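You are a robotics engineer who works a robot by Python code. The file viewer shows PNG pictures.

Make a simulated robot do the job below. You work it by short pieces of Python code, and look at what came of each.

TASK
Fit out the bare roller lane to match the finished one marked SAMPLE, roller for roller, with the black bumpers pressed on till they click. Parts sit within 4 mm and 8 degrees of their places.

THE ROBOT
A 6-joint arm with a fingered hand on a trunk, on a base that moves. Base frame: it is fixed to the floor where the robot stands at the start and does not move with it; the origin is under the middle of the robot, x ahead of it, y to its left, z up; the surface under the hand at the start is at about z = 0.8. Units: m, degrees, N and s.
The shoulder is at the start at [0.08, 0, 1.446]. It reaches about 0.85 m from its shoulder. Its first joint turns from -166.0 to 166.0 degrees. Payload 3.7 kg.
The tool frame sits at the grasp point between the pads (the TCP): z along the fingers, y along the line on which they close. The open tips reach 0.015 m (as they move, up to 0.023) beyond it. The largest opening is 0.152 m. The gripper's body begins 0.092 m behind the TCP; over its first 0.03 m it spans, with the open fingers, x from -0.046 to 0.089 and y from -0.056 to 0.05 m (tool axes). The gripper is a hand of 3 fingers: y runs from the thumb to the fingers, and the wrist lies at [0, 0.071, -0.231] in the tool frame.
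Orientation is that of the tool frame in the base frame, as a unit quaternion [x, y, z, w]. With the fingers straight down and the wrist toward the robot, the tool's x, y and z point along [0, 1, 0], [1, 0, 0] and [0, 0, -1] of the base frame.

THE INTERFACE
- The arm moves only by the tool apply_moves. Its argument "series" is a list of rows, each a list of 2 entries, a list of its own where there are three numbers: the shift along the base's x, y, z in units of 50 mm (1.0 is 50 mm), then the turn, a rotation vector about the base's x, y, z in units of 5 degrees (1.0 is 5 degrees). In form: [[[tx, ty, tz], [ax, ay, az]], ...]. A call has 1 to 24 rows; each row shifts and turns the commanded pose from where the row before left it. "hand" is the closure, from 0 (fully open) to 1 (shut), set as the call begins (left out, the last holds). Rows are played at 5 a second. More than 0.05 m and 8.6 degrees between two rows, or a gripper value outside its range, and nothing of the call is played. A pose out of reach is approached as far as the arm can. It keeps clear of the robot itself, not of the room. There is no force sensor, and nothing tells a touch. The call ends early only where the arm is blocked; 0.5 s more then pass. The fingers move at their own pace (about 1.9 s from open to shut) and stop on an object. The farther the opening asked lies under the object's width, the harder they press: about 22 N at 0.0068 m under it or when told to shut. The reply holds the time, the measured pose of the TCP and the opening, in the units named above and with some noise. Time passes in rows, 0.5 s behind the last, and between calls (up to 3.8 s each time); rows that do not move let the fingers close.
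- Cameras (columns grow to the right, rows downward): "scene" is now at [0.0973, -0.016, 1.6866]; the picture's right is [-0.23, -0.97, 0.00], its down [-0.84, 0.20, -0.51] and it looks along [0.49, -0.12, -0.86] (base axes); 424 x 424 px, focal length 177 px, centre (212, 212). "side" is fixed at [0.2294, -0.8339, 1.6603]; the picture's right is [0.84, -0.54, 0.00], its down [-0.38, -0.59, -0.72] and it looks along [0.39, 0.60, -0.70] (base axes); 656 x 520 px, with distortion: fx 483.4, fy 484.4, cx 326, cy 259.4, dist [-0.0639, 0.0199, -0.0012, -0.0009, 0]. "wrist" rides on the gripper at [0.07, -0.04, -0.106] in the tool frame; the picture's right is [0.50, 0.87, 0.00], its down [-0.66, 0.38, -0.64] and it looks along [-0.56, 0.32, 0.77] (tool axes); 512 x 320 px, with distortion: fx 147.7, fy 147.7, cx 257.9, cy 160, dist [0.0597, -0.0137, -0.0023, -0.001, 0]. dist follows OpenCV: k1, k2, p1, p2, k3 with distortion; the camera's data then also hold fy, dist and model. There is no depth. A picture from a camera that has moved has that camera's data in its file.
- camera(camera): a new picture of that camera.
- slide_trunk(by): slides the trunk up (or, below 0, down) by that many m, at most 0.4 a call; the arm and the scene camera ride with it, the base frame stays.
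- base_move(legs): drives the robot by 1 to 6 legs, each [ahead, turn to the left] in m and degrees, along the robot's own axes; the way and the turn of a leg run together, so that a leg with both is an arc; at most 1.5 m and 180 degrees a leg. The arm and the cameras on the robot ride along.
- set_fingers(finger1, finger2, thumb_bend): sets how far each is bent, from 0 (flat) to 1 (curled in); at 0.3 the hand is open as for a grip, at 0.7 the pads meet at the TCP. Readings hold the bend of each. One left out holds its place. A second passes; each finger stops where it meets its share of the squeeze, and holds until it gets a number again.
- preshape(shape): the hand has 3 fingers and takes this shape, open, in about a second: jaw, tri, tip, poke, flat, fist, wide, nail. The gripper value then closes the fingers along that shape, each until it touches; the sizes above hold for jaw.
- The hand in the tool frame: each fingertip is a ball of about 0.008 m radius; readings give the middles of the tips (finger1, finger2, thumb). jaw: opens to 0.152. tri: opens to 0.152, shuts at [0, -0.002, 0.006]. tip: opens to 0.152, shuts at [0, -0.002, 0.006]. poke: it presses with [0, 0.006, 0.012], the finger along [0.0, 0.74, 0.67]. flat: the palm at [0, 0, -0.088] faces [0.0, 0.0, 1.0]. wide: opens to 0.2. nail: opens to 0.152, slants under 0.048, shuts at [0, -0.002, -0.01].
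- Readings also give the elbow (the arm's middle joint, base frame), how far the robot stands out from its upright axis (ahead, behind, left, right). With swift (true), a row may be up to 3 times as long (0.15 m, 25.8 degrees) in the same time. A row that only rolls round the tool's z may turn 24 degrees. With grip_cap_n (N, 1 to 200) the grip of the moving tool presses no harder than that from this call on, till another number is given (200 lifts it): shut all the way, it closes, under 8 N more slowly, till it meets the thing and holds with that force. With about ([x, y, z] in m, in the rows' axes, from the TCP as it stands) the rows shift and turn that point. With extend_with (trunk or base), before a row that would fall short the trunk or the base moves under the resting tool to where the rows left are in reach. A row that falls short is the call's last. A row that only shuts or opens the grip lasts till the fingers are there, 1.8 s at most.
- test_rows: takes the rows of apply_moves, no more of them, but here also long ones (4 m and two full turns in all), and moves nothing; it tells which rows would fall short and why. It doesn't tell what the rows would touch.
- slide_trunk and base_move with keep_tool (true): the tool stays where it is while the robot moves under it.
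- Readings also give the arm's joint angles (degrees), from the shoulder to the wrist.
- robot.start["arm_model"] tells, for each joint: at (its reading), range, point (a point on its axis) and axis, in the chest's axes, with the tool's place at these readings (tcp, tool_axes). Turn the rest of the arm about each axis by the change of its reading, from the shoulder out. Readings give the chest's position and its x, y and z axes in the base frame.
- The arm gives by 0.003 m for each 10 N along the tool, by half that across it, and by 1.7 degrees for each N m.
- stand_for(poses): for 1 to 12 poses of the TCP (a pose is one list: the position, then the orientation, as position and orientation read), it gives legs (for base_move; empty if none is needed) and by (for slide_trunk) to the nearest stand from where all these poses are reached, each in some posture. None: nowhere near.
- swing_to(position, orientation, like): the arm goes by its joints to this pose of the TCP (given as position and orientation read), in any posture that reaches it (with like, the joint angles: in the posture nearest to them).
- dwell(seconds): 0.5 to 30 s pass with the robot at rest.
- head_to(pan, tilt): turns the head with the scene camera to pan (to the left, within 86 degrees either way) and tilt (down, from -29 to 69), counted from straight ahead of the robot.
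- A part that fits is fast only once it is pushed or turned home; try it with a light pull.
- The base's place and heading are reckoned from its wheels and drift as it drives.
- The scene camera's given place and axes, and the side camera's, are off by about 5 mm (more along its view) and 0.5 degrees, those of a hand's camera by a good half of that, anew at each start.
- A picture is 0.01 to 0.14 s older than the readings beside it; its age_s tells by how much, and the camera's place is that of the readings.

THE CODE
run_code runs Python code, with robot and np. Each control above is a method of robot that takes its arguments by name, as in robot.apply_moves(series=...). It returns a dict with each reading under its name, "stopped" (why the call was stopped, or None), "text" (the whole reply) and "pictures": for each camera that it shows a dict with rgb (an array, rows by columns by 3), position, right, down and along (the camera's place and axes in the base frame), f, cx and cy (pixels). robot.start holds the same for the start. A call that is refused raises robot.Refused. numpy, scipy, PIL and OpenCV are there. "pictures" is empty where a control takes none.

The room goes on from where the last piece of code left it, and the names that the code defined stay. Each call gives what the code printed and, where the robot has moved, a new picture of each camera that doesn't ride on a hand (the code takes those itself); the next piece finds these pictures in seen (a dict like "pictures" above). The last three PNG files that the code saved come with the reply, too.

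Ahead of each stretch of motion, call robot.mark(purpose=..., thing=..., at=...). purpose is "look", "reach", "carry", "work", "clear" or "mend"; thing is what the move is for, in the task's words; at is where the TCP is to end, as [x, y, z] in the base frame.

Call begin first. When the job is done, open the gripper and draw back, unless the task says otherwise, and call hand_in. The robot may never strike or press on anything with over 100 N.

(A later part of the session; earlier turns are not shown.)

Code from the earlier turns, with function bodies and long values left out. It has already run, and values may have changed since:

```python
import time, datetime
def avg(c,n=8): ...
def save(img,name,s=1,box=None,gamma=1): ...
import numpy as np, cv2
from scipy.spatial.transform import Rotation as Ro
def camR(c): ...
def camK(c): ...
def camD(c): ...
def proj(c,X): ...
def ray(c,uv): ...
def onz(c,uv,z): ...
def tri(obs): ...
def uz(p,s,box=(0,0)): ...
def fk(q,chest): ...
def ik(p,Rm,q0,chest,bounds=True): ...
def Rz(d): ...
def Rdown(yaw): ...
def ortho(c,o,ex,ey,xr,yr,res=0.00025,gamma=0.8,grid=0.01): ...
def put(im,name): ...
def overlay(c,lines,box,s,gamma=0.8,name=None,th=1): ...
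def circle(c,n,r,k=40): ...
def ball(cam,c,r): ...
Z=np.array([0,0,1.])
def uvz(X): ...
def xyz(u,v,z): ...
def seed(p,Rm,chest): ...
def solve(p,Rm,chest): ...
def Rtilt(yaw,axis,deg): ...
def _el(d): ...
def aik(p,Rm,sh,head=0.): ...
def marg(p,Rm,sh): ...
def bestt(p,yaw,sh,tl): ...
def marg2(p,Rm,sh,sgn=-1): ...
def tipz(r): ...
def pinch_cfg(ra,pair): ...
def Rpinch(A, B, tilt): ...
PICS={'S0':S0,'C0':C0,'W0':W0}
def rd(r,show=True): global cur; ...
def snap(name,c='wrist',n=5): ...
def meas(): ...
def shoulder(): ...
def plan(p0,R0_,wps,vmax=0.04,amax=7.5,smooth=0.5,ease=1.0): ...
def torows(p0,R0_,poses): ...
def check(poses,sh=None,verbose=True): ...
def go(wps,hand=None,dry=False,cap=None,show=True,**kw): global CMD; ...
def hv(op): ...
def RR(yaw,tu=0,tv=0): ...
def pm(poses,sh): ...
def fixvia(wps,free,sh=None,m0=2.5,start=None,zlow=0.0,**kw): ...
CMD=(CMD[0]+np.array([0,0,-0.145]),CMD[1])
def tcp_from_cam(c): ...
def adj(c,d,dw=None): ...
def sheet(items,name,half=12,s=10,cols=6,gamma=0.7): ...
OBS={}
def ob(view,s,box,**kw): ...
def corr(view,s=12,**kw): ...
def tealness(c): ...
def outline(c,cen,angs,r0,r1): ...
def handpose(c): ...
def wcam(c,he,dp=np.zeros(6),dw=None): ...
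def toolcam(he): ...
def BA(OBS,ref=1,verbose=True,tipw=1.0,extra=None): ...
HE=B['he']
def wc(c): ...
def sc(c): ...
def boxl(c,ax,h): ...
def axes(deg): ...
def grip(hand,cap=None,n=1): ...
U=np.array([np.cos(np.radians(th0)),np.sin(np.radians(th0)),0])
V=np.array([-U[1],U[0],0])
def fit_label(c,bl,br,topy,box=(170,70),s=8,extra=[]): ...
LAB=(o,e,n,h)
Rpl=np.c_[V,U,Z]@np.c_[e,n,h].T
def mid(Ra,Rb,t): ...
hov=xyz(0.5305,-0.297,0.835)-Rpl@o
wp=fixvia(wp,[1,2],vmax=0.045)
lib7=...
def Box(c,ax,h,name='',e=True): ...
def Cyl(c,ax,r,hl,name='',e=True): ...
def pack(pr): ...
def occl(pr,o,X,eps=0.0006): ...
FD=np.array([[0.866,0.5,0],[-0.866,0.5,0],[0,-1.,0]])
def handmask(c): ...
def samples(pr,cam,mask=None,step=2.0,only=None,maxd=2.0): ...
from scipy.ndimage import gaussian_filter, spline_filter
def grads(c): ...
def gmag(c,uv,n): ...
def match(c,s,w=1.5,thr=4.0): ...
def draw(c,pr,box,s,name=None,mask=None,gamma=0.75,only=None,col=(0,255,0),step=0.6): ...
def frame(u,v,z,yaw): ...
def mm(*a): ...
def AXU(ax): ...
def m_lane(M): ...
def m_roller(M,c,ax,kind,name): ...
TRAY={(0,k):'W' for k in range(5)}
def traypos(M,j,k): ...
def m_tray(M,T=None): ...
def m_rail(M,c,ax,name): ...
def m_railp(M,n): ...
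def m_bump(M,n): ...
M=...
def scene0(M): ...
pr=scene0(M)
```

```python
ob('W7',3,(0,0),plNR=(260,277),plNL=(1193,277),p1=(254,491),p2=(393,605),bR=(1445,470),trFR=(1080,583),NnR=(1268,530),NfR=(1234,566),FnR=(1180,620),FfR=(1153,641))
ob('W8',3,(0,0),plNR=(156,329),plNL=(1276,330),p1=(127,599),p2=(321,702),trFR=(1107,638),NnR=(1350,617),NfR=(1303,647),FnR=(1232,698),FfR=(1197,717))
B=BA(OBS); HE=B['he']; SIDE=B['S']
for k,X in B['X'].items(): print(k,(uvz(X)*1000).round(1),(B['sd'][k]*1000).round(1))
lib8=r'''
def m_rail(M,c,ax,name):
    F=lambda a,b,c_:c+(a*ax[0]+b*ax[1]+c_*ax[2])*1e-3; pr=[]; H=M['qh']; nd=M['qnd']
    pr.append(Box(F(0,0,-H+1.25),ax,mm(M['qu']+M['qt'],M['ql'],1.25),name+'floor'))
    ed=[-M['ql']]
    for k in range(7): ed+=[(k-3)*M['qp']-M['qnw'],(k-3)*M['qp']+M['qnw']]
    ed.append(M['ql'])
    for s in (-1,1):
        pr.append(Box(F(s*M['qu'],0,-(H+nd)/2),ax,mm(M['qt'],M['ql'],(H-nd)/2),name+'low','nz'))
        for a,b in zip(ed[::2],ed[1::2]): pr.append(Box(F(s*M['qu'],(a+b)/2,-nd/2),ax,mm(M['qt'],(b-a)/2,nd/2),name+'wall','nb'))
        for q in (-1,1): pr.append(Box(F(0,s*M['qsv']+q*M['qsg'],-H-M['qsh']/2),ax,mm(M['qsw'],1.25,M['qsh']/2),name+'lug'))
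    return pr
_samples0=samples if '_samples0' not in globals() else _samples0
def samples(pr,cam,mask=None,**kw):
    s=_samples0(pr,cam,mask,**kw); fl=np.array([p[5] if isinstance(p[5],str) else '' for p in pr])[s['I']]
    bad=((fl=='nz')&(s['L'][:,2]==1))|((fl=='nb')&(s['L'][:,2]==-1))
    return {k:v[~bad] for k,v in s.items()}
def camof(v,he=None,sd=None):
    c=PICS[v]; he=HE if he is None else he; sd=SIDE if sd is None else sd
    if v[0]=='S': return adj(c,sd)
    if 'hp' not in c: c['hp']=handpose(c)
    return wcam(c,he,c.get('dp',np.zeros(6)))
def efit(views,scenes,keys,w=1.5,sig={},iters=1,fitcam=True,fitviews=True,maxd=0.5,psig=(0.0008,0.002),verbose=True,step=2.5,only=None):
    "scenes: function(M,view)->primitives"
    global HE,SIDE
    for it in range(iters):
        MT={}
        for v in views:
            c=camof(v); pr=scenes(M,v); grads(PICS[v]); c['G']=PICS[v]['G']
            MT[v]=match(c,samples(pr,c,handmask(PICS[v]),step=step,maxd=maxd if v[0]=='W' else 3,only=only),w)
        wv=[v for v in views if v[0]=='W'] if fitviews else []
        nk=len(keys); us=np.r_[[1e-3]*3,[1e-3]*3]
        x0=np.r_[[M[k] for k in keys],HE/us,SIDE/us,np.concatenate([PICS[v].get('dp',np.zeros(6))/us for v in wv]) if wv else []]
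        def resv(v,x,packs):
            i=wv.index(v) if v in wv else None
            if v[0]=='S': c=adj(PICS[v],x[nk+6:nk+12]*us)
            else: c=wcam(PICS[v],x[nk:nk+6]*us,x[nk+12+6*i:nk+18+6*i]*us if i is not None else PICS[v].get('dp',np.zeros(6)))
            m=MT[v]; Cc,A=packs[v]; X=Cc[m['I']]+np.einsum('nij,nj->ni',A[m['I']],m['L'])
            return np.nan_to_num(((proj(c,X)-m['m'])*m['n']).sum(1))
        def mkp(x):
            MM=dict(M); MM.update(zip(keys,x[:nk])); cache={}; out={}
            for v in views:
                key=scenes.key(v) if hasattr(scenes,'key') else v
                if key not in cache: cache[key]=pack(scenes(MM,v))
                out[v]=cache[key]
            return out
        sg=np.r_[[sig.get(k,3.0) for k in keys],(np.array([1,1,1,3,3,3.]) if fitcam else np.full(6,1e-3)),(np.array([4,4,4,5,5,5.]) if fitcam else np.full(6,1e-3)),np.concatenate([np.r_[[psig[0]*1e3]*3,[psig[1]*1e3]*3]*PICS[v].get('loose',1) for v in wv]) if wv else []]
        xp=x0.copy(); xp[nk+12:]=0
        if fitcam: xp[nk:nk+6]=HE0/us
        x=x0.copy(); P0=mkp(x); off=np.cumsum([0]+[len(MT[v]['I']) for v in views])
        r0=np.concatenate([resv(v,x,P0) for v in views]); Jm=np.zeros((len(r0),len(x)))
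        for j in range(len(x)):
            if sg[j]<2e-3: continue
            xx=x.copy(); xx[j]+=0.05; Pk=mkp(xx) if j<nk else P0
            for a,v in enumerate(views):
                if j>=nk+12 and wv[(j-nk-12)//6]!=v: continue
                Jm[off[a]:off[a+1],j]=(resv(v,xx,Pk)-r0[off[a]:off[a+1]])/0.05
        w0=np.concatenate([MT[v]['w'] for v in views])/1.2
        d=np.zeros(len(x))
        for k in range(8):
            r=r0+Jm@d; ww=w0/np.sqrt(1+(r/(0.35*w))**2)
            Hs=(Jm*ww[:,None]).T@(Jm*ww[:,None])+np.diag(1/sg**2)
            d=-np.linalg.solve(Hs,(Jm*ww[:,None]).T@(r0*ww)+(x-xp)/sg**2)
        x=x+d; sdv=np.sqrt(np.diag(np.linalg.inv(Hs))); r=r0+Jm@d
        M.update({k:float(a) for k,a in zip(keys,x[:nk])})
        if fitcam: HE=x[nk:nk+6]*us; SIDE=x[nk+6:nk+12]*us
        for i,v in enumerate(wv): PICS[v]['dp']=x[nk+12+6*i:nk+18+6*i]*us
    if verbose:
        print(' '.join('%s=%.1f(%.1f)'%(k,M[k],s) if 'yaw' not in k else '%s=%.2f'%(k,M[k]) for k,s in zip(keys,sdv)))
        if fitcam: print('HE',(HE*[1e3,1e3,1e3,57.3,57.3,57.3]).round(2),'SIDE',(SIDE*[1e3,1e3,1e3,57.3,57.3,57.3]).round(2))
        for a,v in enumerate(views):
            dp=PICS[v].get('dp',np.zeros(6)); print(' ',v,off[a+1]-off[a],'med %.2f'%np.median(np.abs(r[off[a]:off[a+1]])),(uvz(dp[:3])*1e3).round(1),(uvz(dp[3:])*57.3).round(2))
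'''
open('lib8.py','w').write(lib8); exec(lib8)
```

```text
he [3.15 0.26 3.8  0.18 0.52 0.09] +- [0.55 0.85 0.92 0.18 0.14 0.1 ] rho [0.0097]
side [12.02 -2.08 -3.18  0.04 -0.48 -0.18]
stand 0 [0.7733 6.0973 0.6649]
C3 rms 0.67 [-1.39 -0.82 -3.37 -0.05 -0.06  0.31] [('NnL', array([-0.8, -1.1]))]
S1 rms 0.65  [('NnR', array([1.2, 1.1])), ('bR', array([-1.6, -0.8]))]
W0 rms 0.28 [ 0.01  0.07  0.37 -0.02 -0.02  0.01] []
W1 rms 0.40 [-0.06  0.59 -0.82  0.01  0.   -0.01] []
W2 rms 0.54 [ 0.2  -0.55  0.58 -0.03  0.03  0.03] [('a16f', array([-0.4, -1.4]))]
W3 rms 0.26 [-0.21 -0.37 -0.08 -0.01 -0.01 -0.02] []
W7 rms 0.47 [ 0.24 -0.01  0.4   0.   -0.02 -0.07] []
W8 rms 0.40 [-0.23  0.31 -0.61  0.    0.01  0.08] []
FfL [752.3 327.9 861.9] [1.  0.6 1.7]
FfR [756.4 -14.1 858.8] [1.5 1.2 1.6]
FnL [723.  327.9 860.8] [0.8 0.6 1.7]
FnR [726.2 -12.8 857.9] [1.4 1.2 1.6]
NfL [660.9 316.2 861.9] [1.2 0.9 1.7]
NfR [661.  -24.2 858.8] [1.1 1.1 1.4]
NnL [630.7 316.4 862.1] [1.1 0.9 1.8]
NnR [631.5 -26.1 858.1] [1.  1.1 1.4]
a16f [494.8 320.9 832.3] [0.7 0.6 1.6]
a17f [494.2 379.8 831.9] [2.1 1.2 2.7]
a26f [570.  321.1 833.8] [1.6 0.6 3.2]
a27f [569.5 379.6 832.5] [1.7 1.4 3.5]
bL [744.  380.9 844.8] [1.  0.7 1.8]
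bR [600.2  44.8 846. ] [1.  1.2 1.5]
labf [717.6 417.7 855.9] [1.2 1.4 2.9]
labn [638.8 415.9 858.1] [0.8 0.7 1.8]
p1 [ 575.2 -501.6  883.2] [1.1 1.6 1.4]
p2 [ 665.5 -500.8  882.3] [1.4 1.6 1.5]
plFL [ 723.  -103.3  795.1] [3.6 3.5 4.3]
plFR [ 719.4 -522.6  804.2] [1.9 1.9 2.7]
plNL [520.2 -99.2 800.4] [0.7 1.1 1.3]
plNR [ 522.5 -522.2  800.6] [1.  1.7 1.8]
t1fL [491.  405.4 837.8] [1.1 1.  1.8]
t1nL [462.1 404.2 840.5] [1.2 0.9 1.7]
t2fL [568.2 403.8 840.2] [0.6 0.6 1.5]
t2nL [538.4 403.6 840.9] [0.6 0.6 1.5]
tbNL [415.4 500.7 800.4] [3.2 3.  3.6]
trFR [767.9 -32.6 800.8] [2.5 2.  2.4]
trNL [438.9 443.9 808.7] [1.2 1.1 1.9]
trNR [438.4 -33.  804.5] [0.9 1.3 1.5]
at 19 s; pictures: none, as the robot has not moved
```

```python
HE0=HE.copy()
for v in ['W0','W1','W2','W3','W7','W8']: PICS[v].pop('mask',None)
M.update(lu=620.5,lv=-301,lz=802,lyaw=0.2,pv0=-221,pv1=202,phw=99,tdv=150,su=83,sh=45,pv=-200,hu=-89,bu1=291,bv0=-238,tzz=806.5,taz=28.5,twh=33.5,
         Nu=646,Nv=145.5,Nz=860.5,Fu=739.5,Fv=157,Fz=860,ql=171,bLu=744,bLv=381,bLz=845,bRu=600.5,bRv=45,bRz=845,Fyaw=0.5)
def labprim(v):
    c=PICS[v]
    if v in ('W6','W7','W8'):
        hp,hR=c['hp'] if 'hp' in c else handpose(c); o,e,n,h=LAB
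        return [Box(hp+hR@(o+h*0.025),[hR@e,hR@n,hR@h],(0.042,0.003,0.028),'label',False)]
    return [Box(xyz(0.678,0.4168,0.832),axes(0),(0.044,0.006,0.027),'label',False)]
def scn(M,v): return scene0(M)+labprim(v)
scn.key=lambda v:0
def scn(M,v): return scene0(M)+labprim(v)
scn.key=lambda v:'a'
views=['W1','W2','W3','W4','W6','W7','W8','S1']
keys=[k for k in M]
t=time.time()
for w in (2.5,2.0,1.5,1.2,1.0):
    efit(views,scn,keys,w=w,sig={k:0.3 for k in keys if 'yaw' in k}|{k:0.4 for k in ['qt','twt','ft','ar','ht','hst','rt','qnw']},verbose=(w==1.0))
print(time.time()-t)
draw(camof('W7'),scn(M,'W7'),(70,60,512,230),3.4,'a.png',handmask(W7))
draw(camof('W3'),scn(M,'W3'),(110,0,512,140),3.8,'b.png',handmask(W3))
draw(camof('S1'),scn(M,'S1'),(170,150,460,490),4,'c.png',handmask(S1))
```

```text
lu=619.3(0.7) lv=-299.8(0.7) lz=803.8(1.0) lyaw=0.19 pv0=-221.0(0.6) pv1=199.2(0.6) phw=99.7(0.3) tdv=150.2(0.4) tz=30.2(0.4) tr=13.9(0.2) su=86.2(0.3) st=6.9(0.2) sw=17.0(0.3) sh=48.2(0.4) ru=44.9(0.3) rg=20.9(0.2) rr=15.0(0.3) rt=4.1(0.2) pu=44.9(0.3) pv=-200.1(0.6) ph=68.8(0.5) pr=8.9(0.2) nh=82.3(0.9) nr=4.8(0.3) hu=-89.3(0.4) hv=-1.3(0.3) hg=4.2(0.2) ht=0.3(0.2) hh=15.6(0.7) hl=30.1(0.3) hs=42.9(0.3) hsw=5.6(0.6) hst=1.7(0.2) hsh=14.2(1.6) tu=477.6(0.4) tv=205.8(0.5) tzz=807.6(0.9) tyaw=-0.23 trow=74.7(0.2) tp=57.8(0.1) taz=25.0(0.3) bu0=-38.3(0.2) bu1=288.8(0.6) bv0=-240.6(0.7) bv1=238.3(0.5) bt=7.6(0.4) twu=14.9(0.1) twt=1.5(0.0) twl=198.8(0.4) twh=32.4(0.3) R=16.5(0.1) Rw=11.8(0.1) ar=2.0(0.3) al=18.1(0.2) fR=20.8(0.6) ft=1.2(0.2) qh=37.9(0.3) qnd=8.0(3.0) qu=15.2(0.1) qt=0.2(0.1) ql=171.8(0.4) qp=46.2(0.2) qnw=3.2(0.3) qsv=149.1(0.6) qsg=16.3(0.4) qsh=16.4(0.8) qsw=18.0(0.6) Nu=645.3(0.5) Nv=144.6(0.6) Nz=862.0(0.9) Nyaw=-0.42 Fu=738.2(0.6) Fv=156.4(0.6) Fz=862.9(0.9) Fyaw=0.26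 Br=13.8(0.1) Bh=37.0(0.7) bLu=742.8(0.7) bLv=381.8(0.6) bLz=845.3(1.1) bRu=601.8(1.0) bRv=42.5(1.8) bRz=844.7(1.4)
HE [ 4.23 -0.52  3.14  0.05  0.37 -0.03] SIDE [ 4.15  1.42  0.94  0.23 -0.14 -0.46]
  W1 1791 med 0.22 [-0.1  0.6 -1.2] [-0.08  0.04  0.02]
  W2 320 med 0.15 [-0.  -0.   0.5] [ 0.    0.02 -0.04]
  W3 402 med 0.17 [-0.1  0.4 -0.6] [ 0.03 -0.05 -0.05]
  W4 334 med 0.13 [-0.2 -0.4  0.3] [-0.02  0.03 -0.03]
  W6 427 med 0.13 [ 0.2 -0.6  0.1] [ 0.01 -0.05  0.05]
  W7 904 med 0.27 [ 0.4 -0.2  0.7] [ 0.07 -0.04 -0.03]
  W8 843 med 0.24 [-0.2  0.3  0.3] [-0.04 -0.01  0.06]
  S1 3032 med 0.26 [0. 0. 0.] [0. 0. 0.]
17.855088472366333
at 19 s; pictures: a.png, b.png, c.png
```

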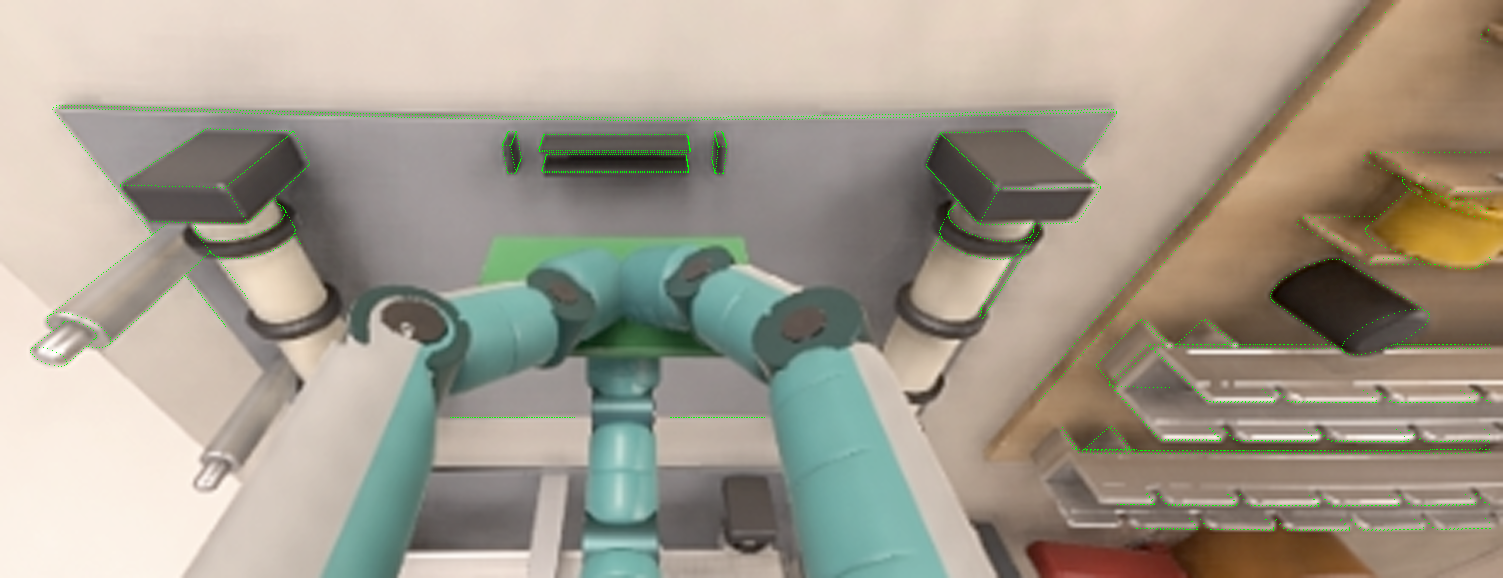

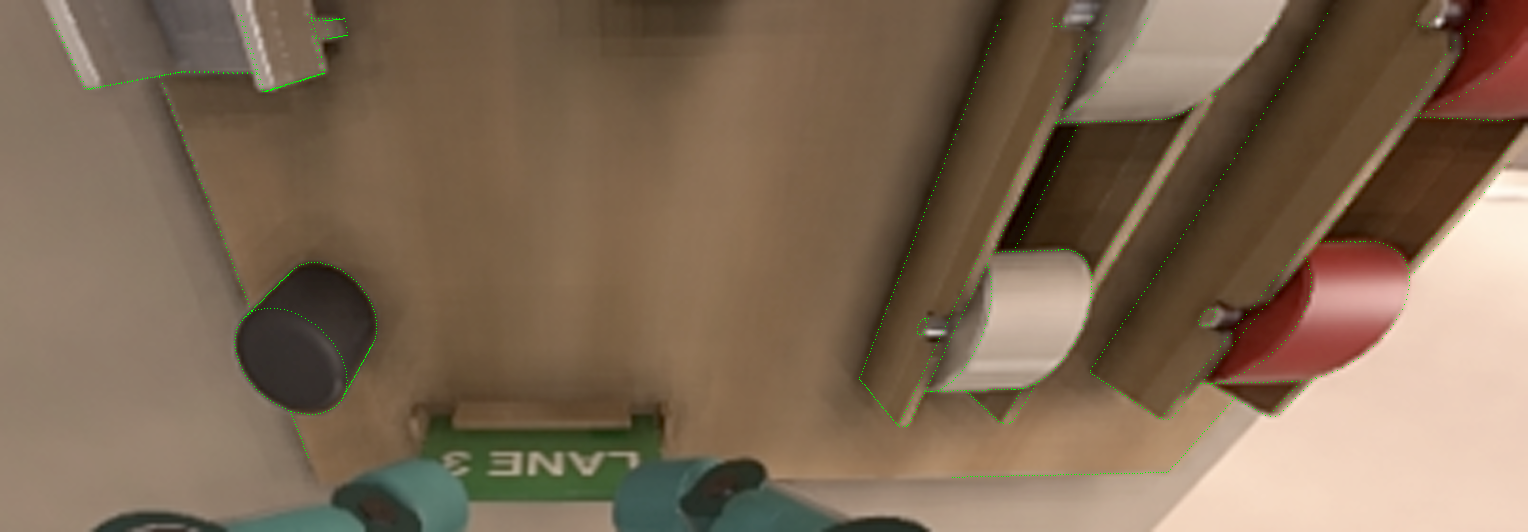

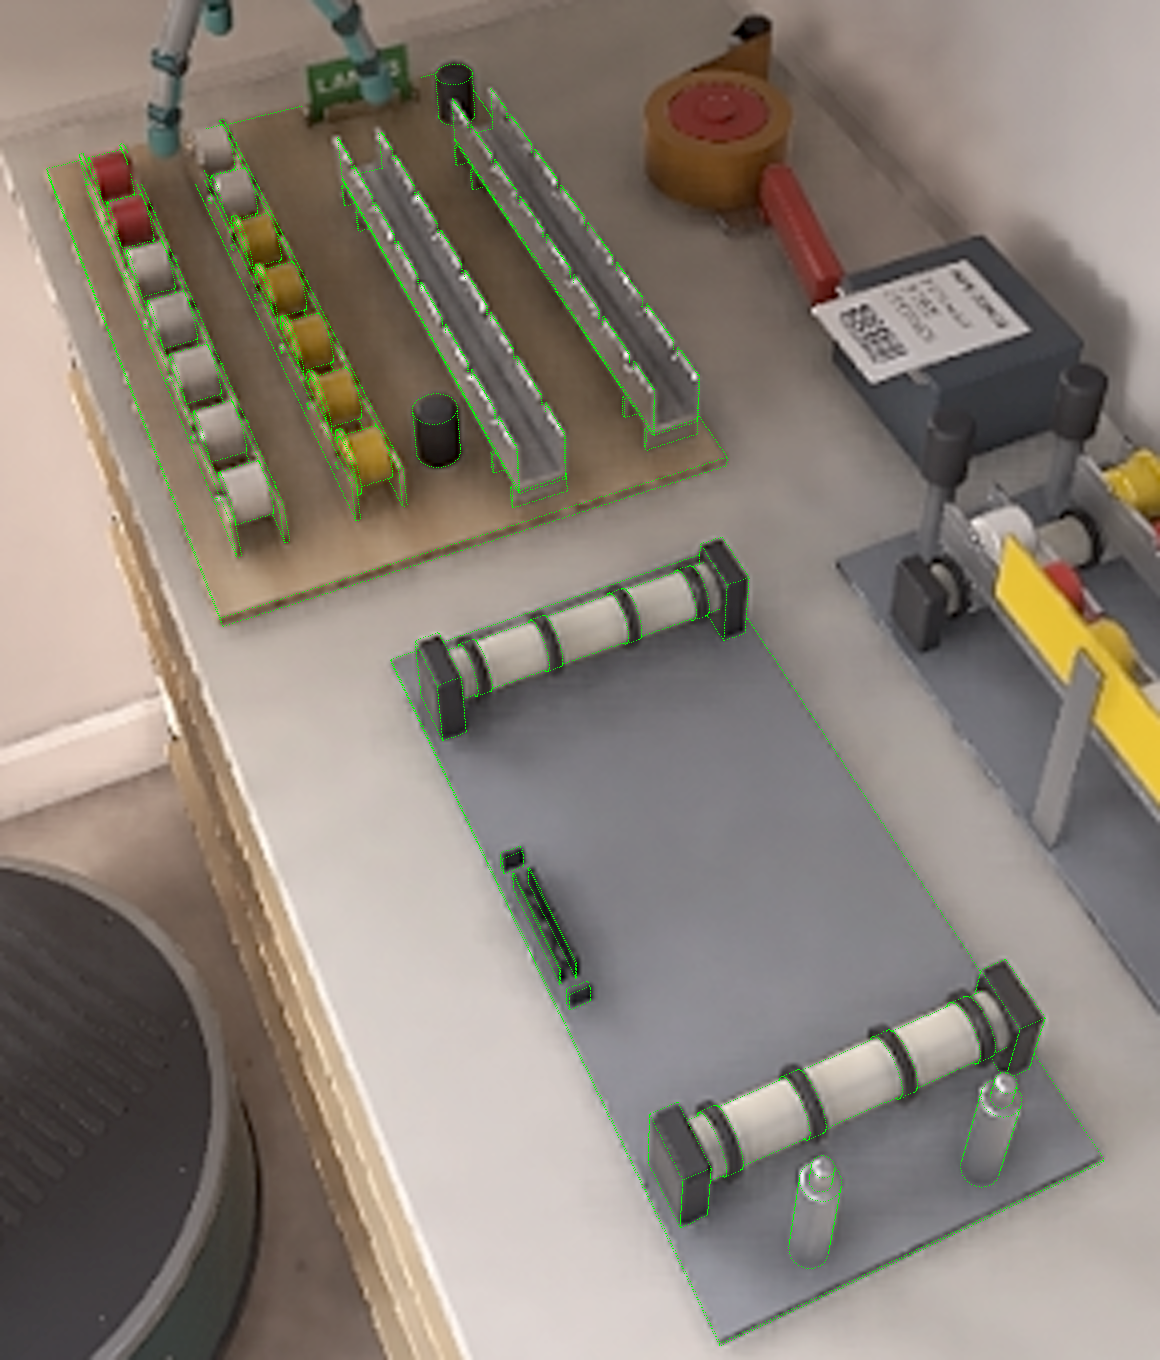

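```python
tc=toolcam(HE)
def onplane(c,uv,n,d):
    r_=ray(c,uv); return c['position']+r_*((d-c['position']@n)/(r_@n))
for nm,px in [('open knuckle',uz((355,424),3)),('open distal',uz((402,307),3)),('28 knuckle',uz((468,437),3)),('28 distal',uz((628,403),3)),('shut knuckle',uz((165,672),8,(170,70))),('shut distal',uz((515,603),8,(170,70)))]:
    print('thumb',nm,(onplane(tc,px,np.array([1.,0,0]),0.0105)*1000).round(1))
n1=np.array([0.5,-0.866,0])
for nm,px in [('open knuckle',uz((1128,429),3)),('open distal',uz((1090,308),3)),('28 knuckle',uz((1008,441),3)),('28 distal',uz((903,381),3)),('shut knuckle',uz((1095,682),8,(170,70))),('shut distal',uz((835,562),8,(170,70)))]:
    X=onplane(tc,px,n1,0.0105); print('f1',nm,round(X@FD[0]*1000,1),round(X[2]*1000,1))
_wc=wc
def wc(c):
    if 'hp' not in c: c['hp']=handpose(c)
    return wcam(c,HE,c.get('dp',np.zeros(6)))
o,e,n,h=fit_label(W8,(252,396),(984,397),(494.5/3-90)*10,box=(190,90),s=10); LAB=(o,e,n,h)
hp,hR=wc(W8)['hand']; print('bottom centre',uvz(hp+hR@o),'e',uvz(hR@e),'n',uvz(hR@n),'h',uvz(hR@h))
_,axl,FL=frame(M['lu'],M['lv'],M['lz'],M['lyaw']); slot=FL(M['hu'],M['hv'],0); print('slot',uvz(slot))
Lb=boxl(hp+hR@(o+h*0.025),[hR@e,hR@n,hR@h],(0.039,0.00125,0.025))
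overlay(sc(S8),Lb+[np.array([slot+axl[1]*t+[0,0,0.0156] for t in (-0.03,0.03)])],(280,345,340,410),16,name='b.png',gamma=0.6)
draw(camof('W8'),scn(M,'W8'),(190,90,320,160),10,'a.png',handmask(W8));
```

```text
thumb open knuckle [ 10.5 -68.1 -48.3]
thumb open distal [ 10.5 -79.  -17.6]
thumb 28 knuckle [ 10.5 -56.7 -42.9]
thumb 28 distal [ 10.5 -37.8 -15.4]
thumb shut knuckle [ 10.5 -41.9 -39.6]
thumb shut distal [ 10.5 -19.8 -14.9]
f1 open knuckle 69.1 -49.8
f1 open distal 80.0 -17.5
f1 28 knuckle 55.9 -43.1
f1 28 distal 45.4 -12.0
f1 shut knuckle 42.0 -40.6
f1 shut distal 25.5 -12.5
[ 0.0001 -0.0013  0.0414  0.0547  0.0812  0.0017  0.0394  0.0494] [ 0.3  0.  -0.3  0.   0.1  0.3  0.8 -0.4  0.5  0.8  0.   0.1]
bottom centre [ 0.5271 -0.2975  0.8302] e [-0.0001  0.9999 -0.0101] n [ 0.9996 -0.0002 -0.028 ] h [0.028  0.0101 0.9996]
slot [ 0.53   -0.3015  0.8038]
at 19 s; pictures: b.png, a.png
```

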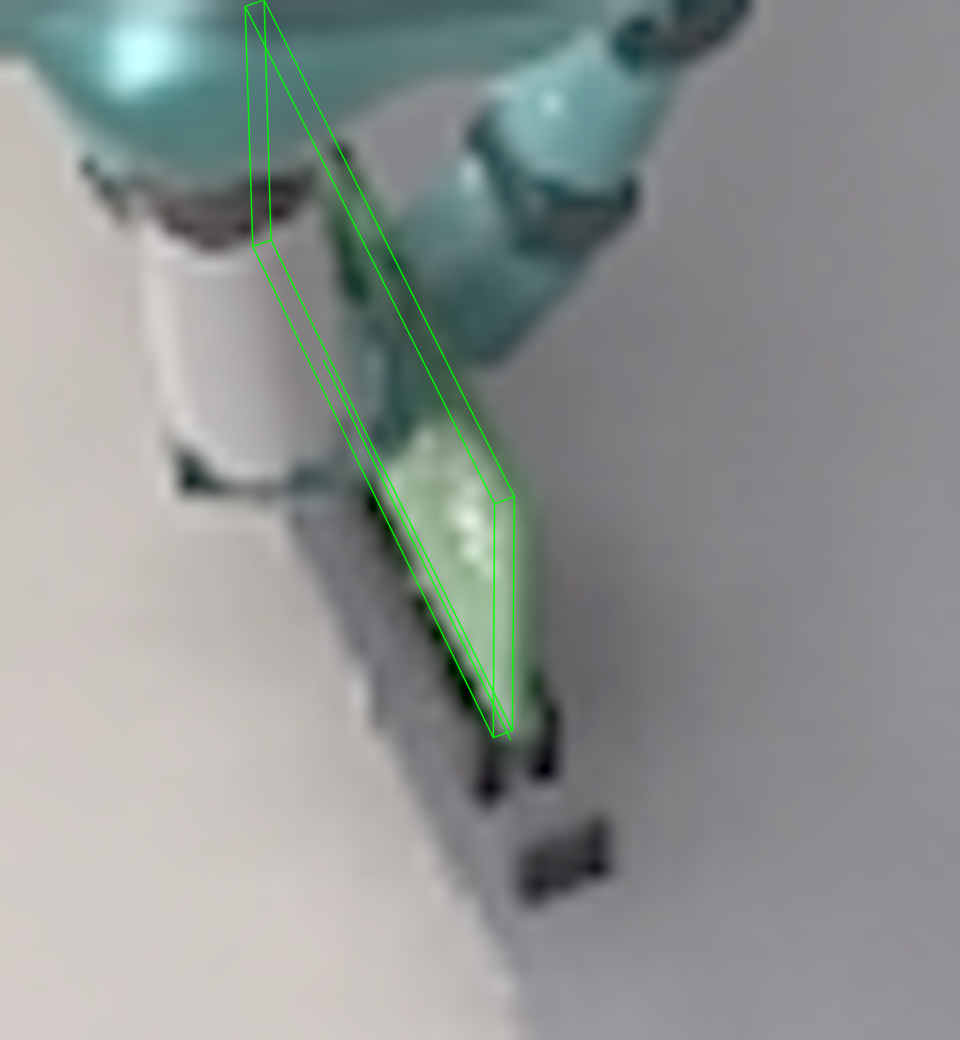

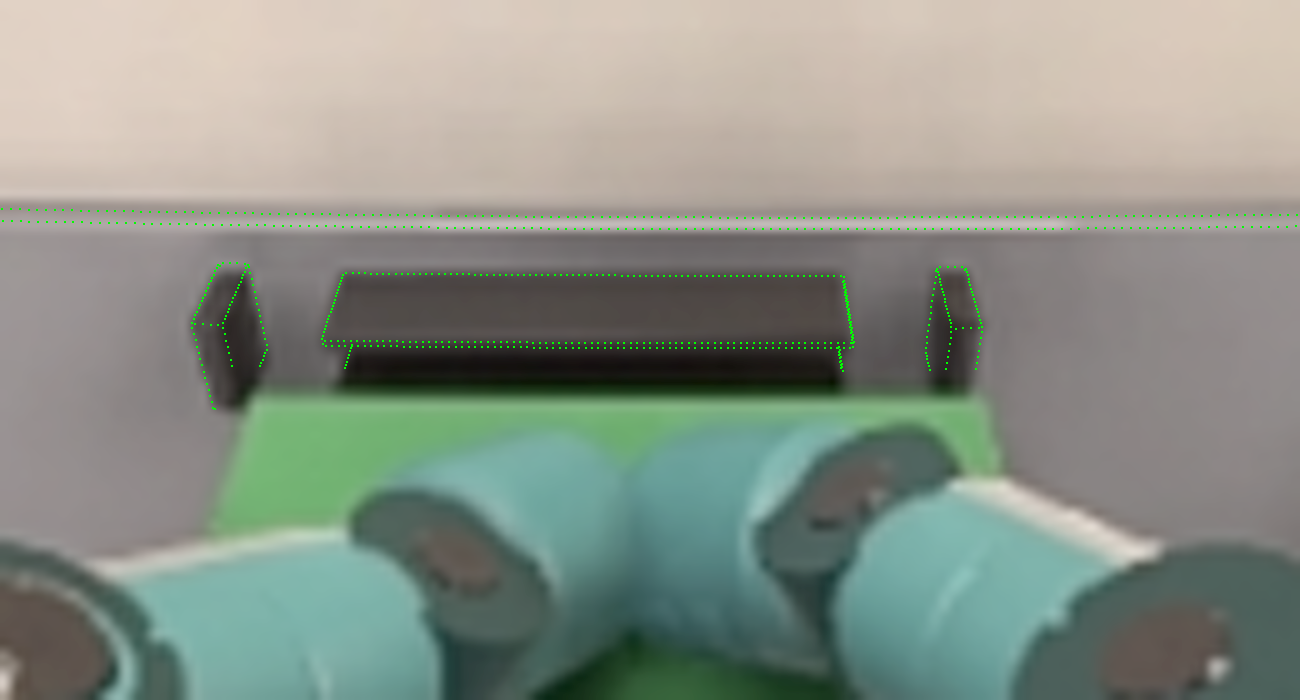

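```python
def m_label(M):
    Rr=Ro.from_rotvec(np.radians(U*M['Lru']+V*M['Lrv']+Z*M['Lyaw'])).as_matrix(); ax=axes(0)@Rr.T
    return [Box(xyz(M['Lu'],M['Lv'],M['Lz'])*1e-3+ax[2]*M['Lh']/2e3,ax,mm(M['Lt'],M['Ll'],M['Lh']/2),'label')]
M.update(Lu=529,Lv=-297.5,Lz=828.5,Lru=0,Lrv=0.5,Lyaw=0,Ll=40,Lh=50,Lt=1.5)
def scnL(M,v): return m_lane(M)+m_label(M)
S8['mask']=cv2.dilate(((tealness(S8)>0.10)&(S8['rgb'][...,2].astype(int)>0.85*S8['rgb'][...,1])).astype(np.uint8),np.ones((3,3),np.uint8))>0
S8['mask'][340:376,280:305]=True
for w in (1.5,1.2,1.0):
    efit(['W8','S8'],scnL,['Lu','Lv','Lz','Lru','Lrv','Lyaw','Ll','Lh'],w=w,fitcam=False,fitviews=False,step=1.0,sig=dict(Ll=1,Lh=1,Lru=1,Lrv=2,Lyaw=1),only=lambda n:n=='label',verbose=w==1)
draw(camof('S8'),scnL(M,0),(280,345,340,410),16,'b.png',step=0.3,gamma=0.6)
draw(camof('W8'),scnL(M,0),(190,100,320,180),10,'a.png');
```

```text
Lu=529.0(0.6) Lv=-297.3(1.2) Lz=827.7(1.0) Lru=-0.2(0.8) Lrv=1.6(0.9) Lyaw=0.31 Ll=40.0(0.8) Lh=50.2(0.8)
  W8 87 med 0.01 [-0.2  0.3  0.3] [-0.04 -0.01  0.06]
  S8 71 med 0.20 [0. 0. 0.] [0. 0. 0.]
at 19 s; pictures: b.png, a.png
```

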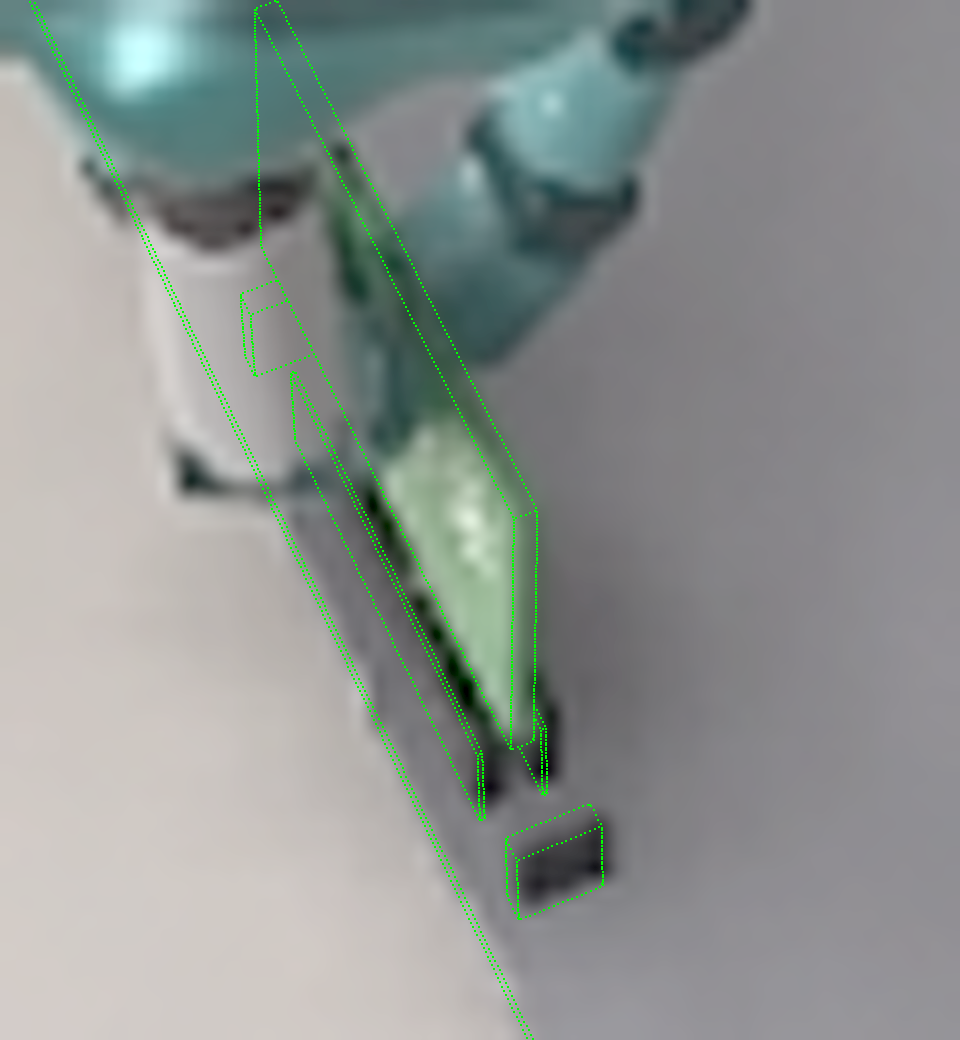

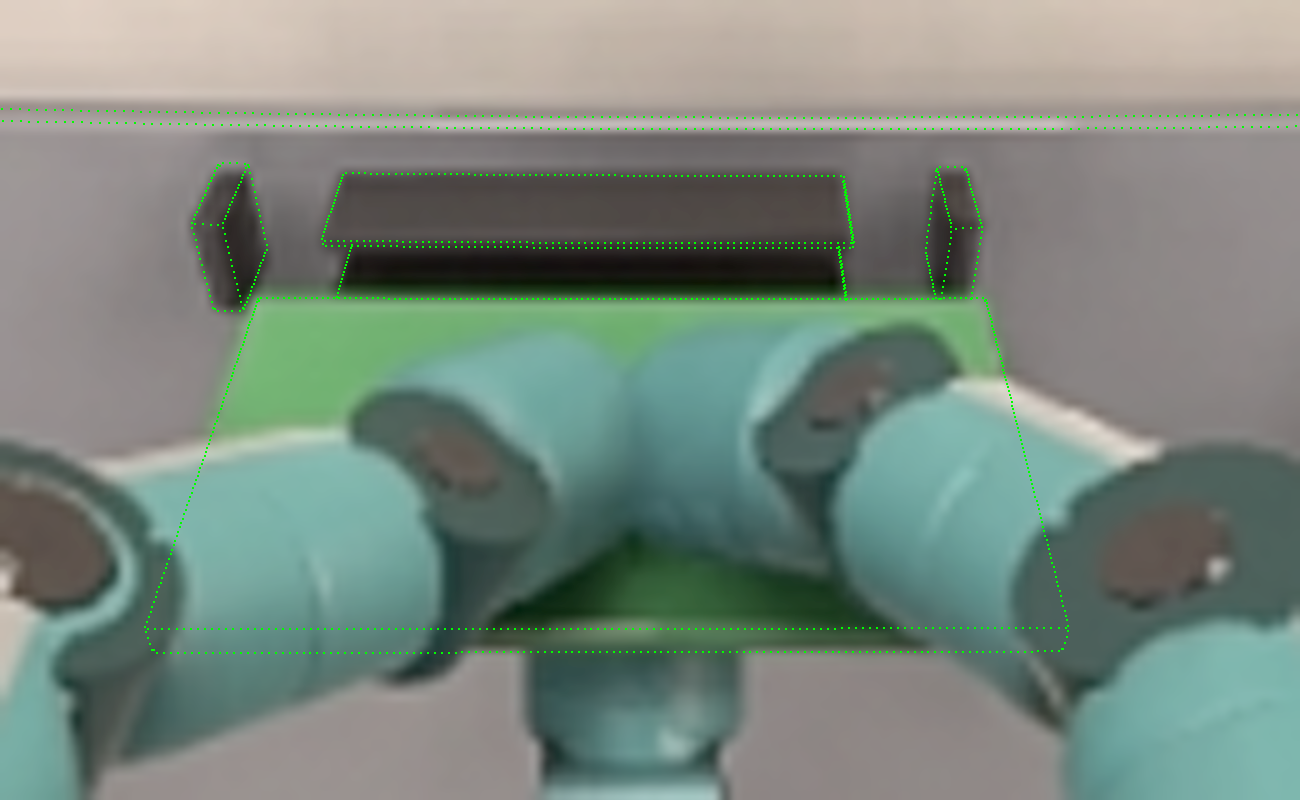

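```python
def moved(pose,pivot,d,rot=np.zeros(3)):
    "pose after turning by rot (deg, world rotvec) about world point pivot and shifting by d"
    Rr=Ro.from_rotvec(np.radians(rot)).as_matrix()
    return (pivot+Rr@(pose[0]-pivot)+d,Rr@pose[1])
pv=xyz(0.529,-0.2973,0.8277)
a=moved(CMD,pv,xyz(0.0012,-0.0039,-0.004),V*-1.5+U*0.2); b=(a[0]+[0,0,-0.0192],a[1])
r=go([a,b],vmax=0.007,smooth=0.3)
snap('W9'); snap('S9','side',4)
M.update(Lu=530.2,Lv=-301.2,Lz=804.5,Lrv=0,Lru=0)
draw(camof('S9'),scnL(M,0),(280,345,340,410),16,'b.png',step=0.5,gamma=0.6)
draw(camof('W9'),scnL(M,0),(190,100,320,180),10,'a.png',step=1.0);
```

```text
rows 5 q4 min 69 q6 min -95 max -91 q7 -109..-106 maxstep 1 elbow z 1.05
stopped None | t 20.1 pos [ 0.4784 -0.3709  0.8486] uvz [ 0.5254 -0.3007  0.8486] open 0.0005 bend [0.71, 0.68, 0.7]
  q [73.7, 36.2, 0.0, 68.9, -35.1, -90.9, -106.7] chest [0.1177, 0.0395, 1.302] base [0.1197, 0.0401, 22.1] tips [[0.0056, 0.0045, 0.0052], [-0.0089, 0.0051, 0.0063], [-0.0007, -0.0057, 0.006]]
   err mm [-1.1 -1.1  0.5] deg [0.21 0.2  0.1 ]
W9 cam in tool [ 0.0718 -0.042  -0.1052] [-36.3087 -20.926   57.3905]
at 20 s; pictures: scene, side, b.png, a.png
```

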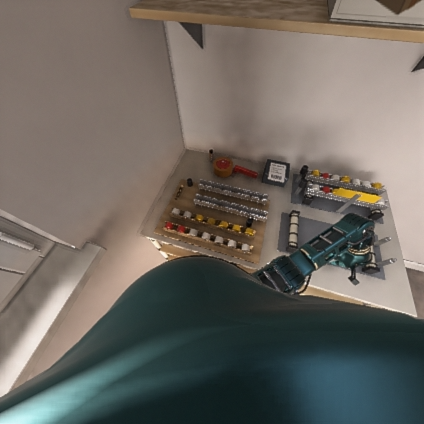

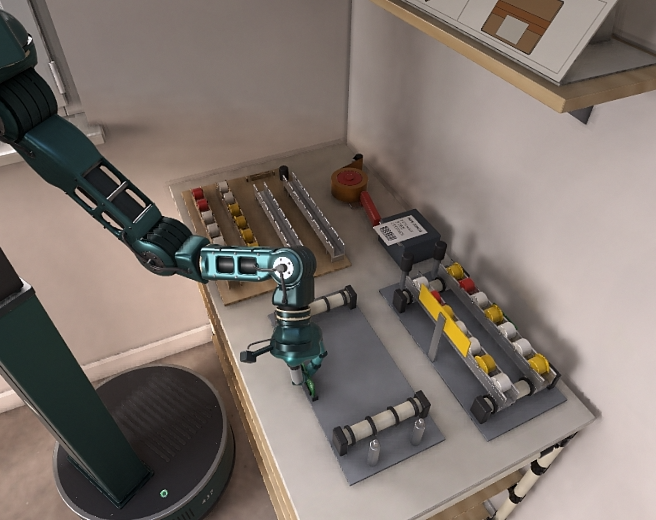

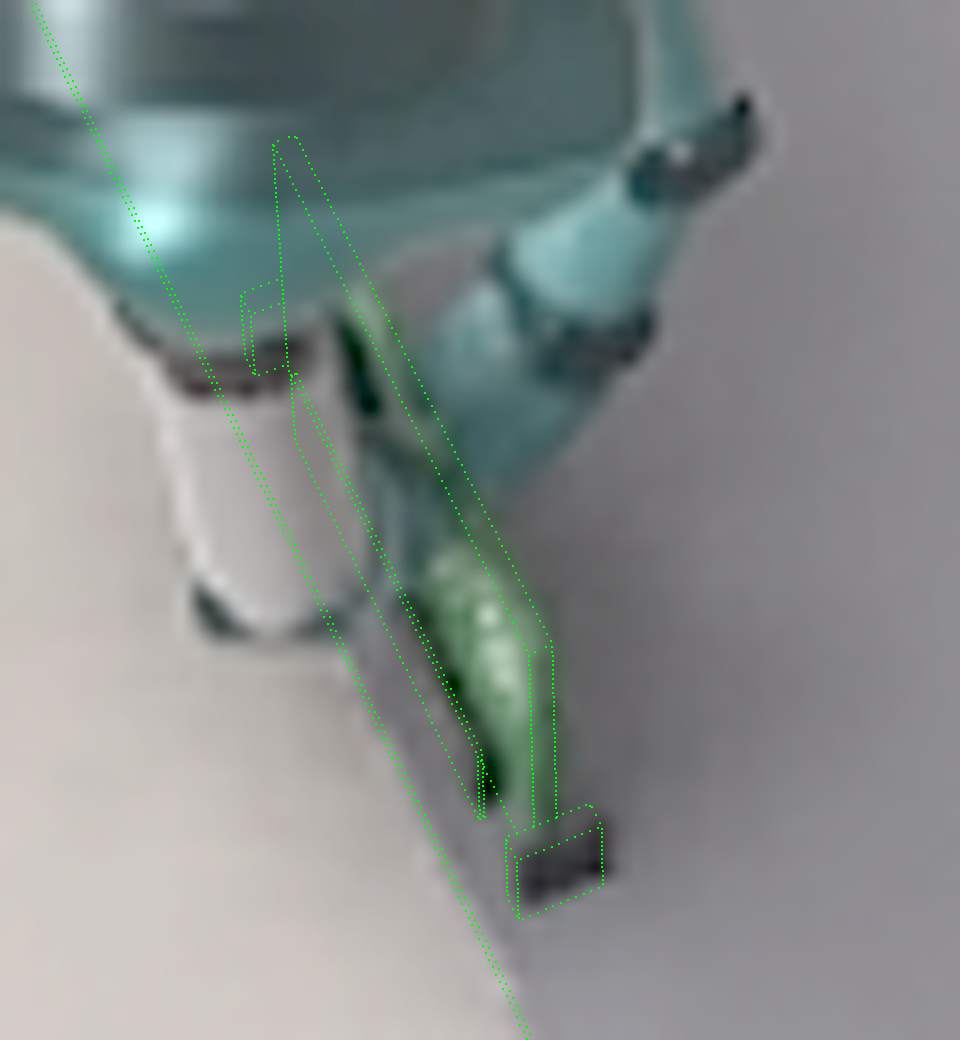

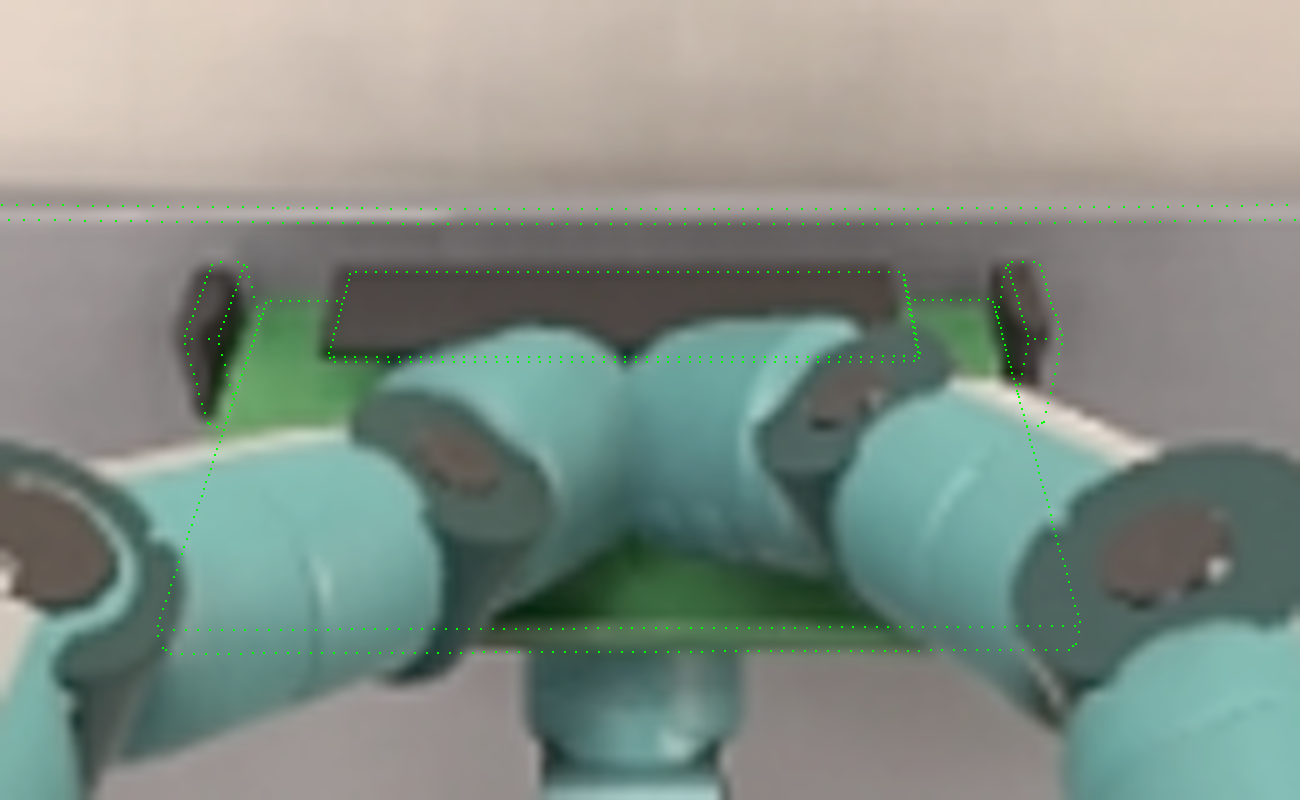

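```python
def go(wps,hand=None,dry=False,cap=None,show=True,pre=0,**kw):
    global CMD
    poses=plan(CMD[0],CMD[1],wps,**kw); ok=check(poses,verbose=show)
    rows=[[[0,0,0],[0,0,0]]]*pre+torows(CMD[0],CMD[1],poses)
    if dry:
        print(robot.test_rows(series=rows[:24])['text'].split('\n')[0][:400]); return poses
    if not ok:
        tx=robot.test_rows(series=rows[:24])['text']
        if not tx.startswith('every row'): print(tx); raise RuntimeError('not in reach; nothing moved')
    for i in range(0,len(rows),24):
        a=dict(series=rows[i:i+24])
        if hand is not None: a['hand']=hand
        if cap is not None: a['grip_cap_n']=cap
        r=robot.apply_moves(**a); rd(r,show and (i+24>=len(rows) or r['stopped']))
        if r['stopped']:
            print('STOPPED',r['text']); CMD=meas(); raise RuntimeError('stopped')
    CMD=poses[-1]
    p,R_=meas()
    print('   err mm',(uvz(p-CMD[0])*1000).round(1),'deg',uvz(Ro.from_matrix(R_@CMD[1].T).as_rotvec(degrees=True)).round(2))
    return r
Rrail=RR(112+0.25); pcr=FD[0]*0.0082+[0,0,0.006]
gF=xyz(M['Fu'],M['Fv'],M['Fz']-15)*1e-3-Rrail@pcr
robot.mark(purpose='clear',thing='green lane label',at=list(CMD[0]+[0,0,0.05]))
r=go([(CMD[0]+[0,0,0.04],CMD[1])],hand=hv(0.074),cap=200,pre=1,vmax=0.03,ease=0.6)
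robot.mark(purpose='reach',thing='far roller rail',at=list(gF))
wp=[(xyz(0.60,-0.17,0.925),mid(CMD[1],Rrail,0.35)),(xyz(0.70,0.05,0.93),mid(CMD[1],Rrail,0.85)),(gF+[0,0,0.05],Rrail)]
wp=fixvia(wp,[0,1],vmax=0.045)
r=go(wp,vmax=0.045)
snap('W10'); snap('S10','side',6)
draw(camof('W10'),scene0(M),(0,0,512,320),3,'a.png',handmask(W10),step=1.5)
draw(camof('S10'),scnL(M,0),(280,345,340,410),16,'b.png',step=0.7,gamma=0.6);
```

```text
rows 2 q4 min 72 q6 min -97 max -94 q7 -111..-108 maxstep 3 elbow z 1.05
stopped None | t 22.7 pos [ 0.4774 -0.3705  0.8869] uvz [ 0.5243 -0.3005  0.8869] open 0.073 bend [0.5, 0.51, 0.51]
  q [73.7, 37.6, 0.0, 75.1, -35.5, -96.9, -111.0] chest [0.1177, 0.0394, 1.302] base [0.1197, 0.0401, 22.1] tips [[0.0387, 0.0227, 0.0061], [-0.0387, 0.0228, 0.0063], [0.0, -0.0448, 0.0049]]
   err mm [-2.1 -0.8 -1.2] deg [-0.09  0.04  0.09]
   via shift [0. 0. 0. 0. 0. 0. 0. 0. 0. 0.] margins [17. 14. 13. 11. 11. 10. 11. 12. 13. 15. 18. 18. 15.]
   rows 13 q4 min 54 q6 min -105 max -90 q7 -123..-112 maxstep 10 elbow z 1.04
stopped None | t 25.8 pos [0.7591 0.051  0.902 ] uvz [0.7446 0.1561 0.902 ] open 0.0731 bend [0.5, 0.51, 0.51]
  q [17.8, 49.0, 0.0, 55.0, -37.6, -89.9, -112.2] chest [0.1174, 0.0394, 1.302] base [0.1197, 0.0401, 22.1] tips [[0.0387, 0.0227, 0.0061], [-0.0387, 0.0228, 0.0063], [0.0, -0.0448, 0.0049]]
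   err mm [-1.7 -0.2 -1.9] deg [ 0.22  0.08 -0.1 ]
W10 cam in tool [ 0.0702 -0.041  -0.1064] [-36.3429 -20.946   57.3486]
at 26 s; pictures: scene, side, a.png, b.png
```

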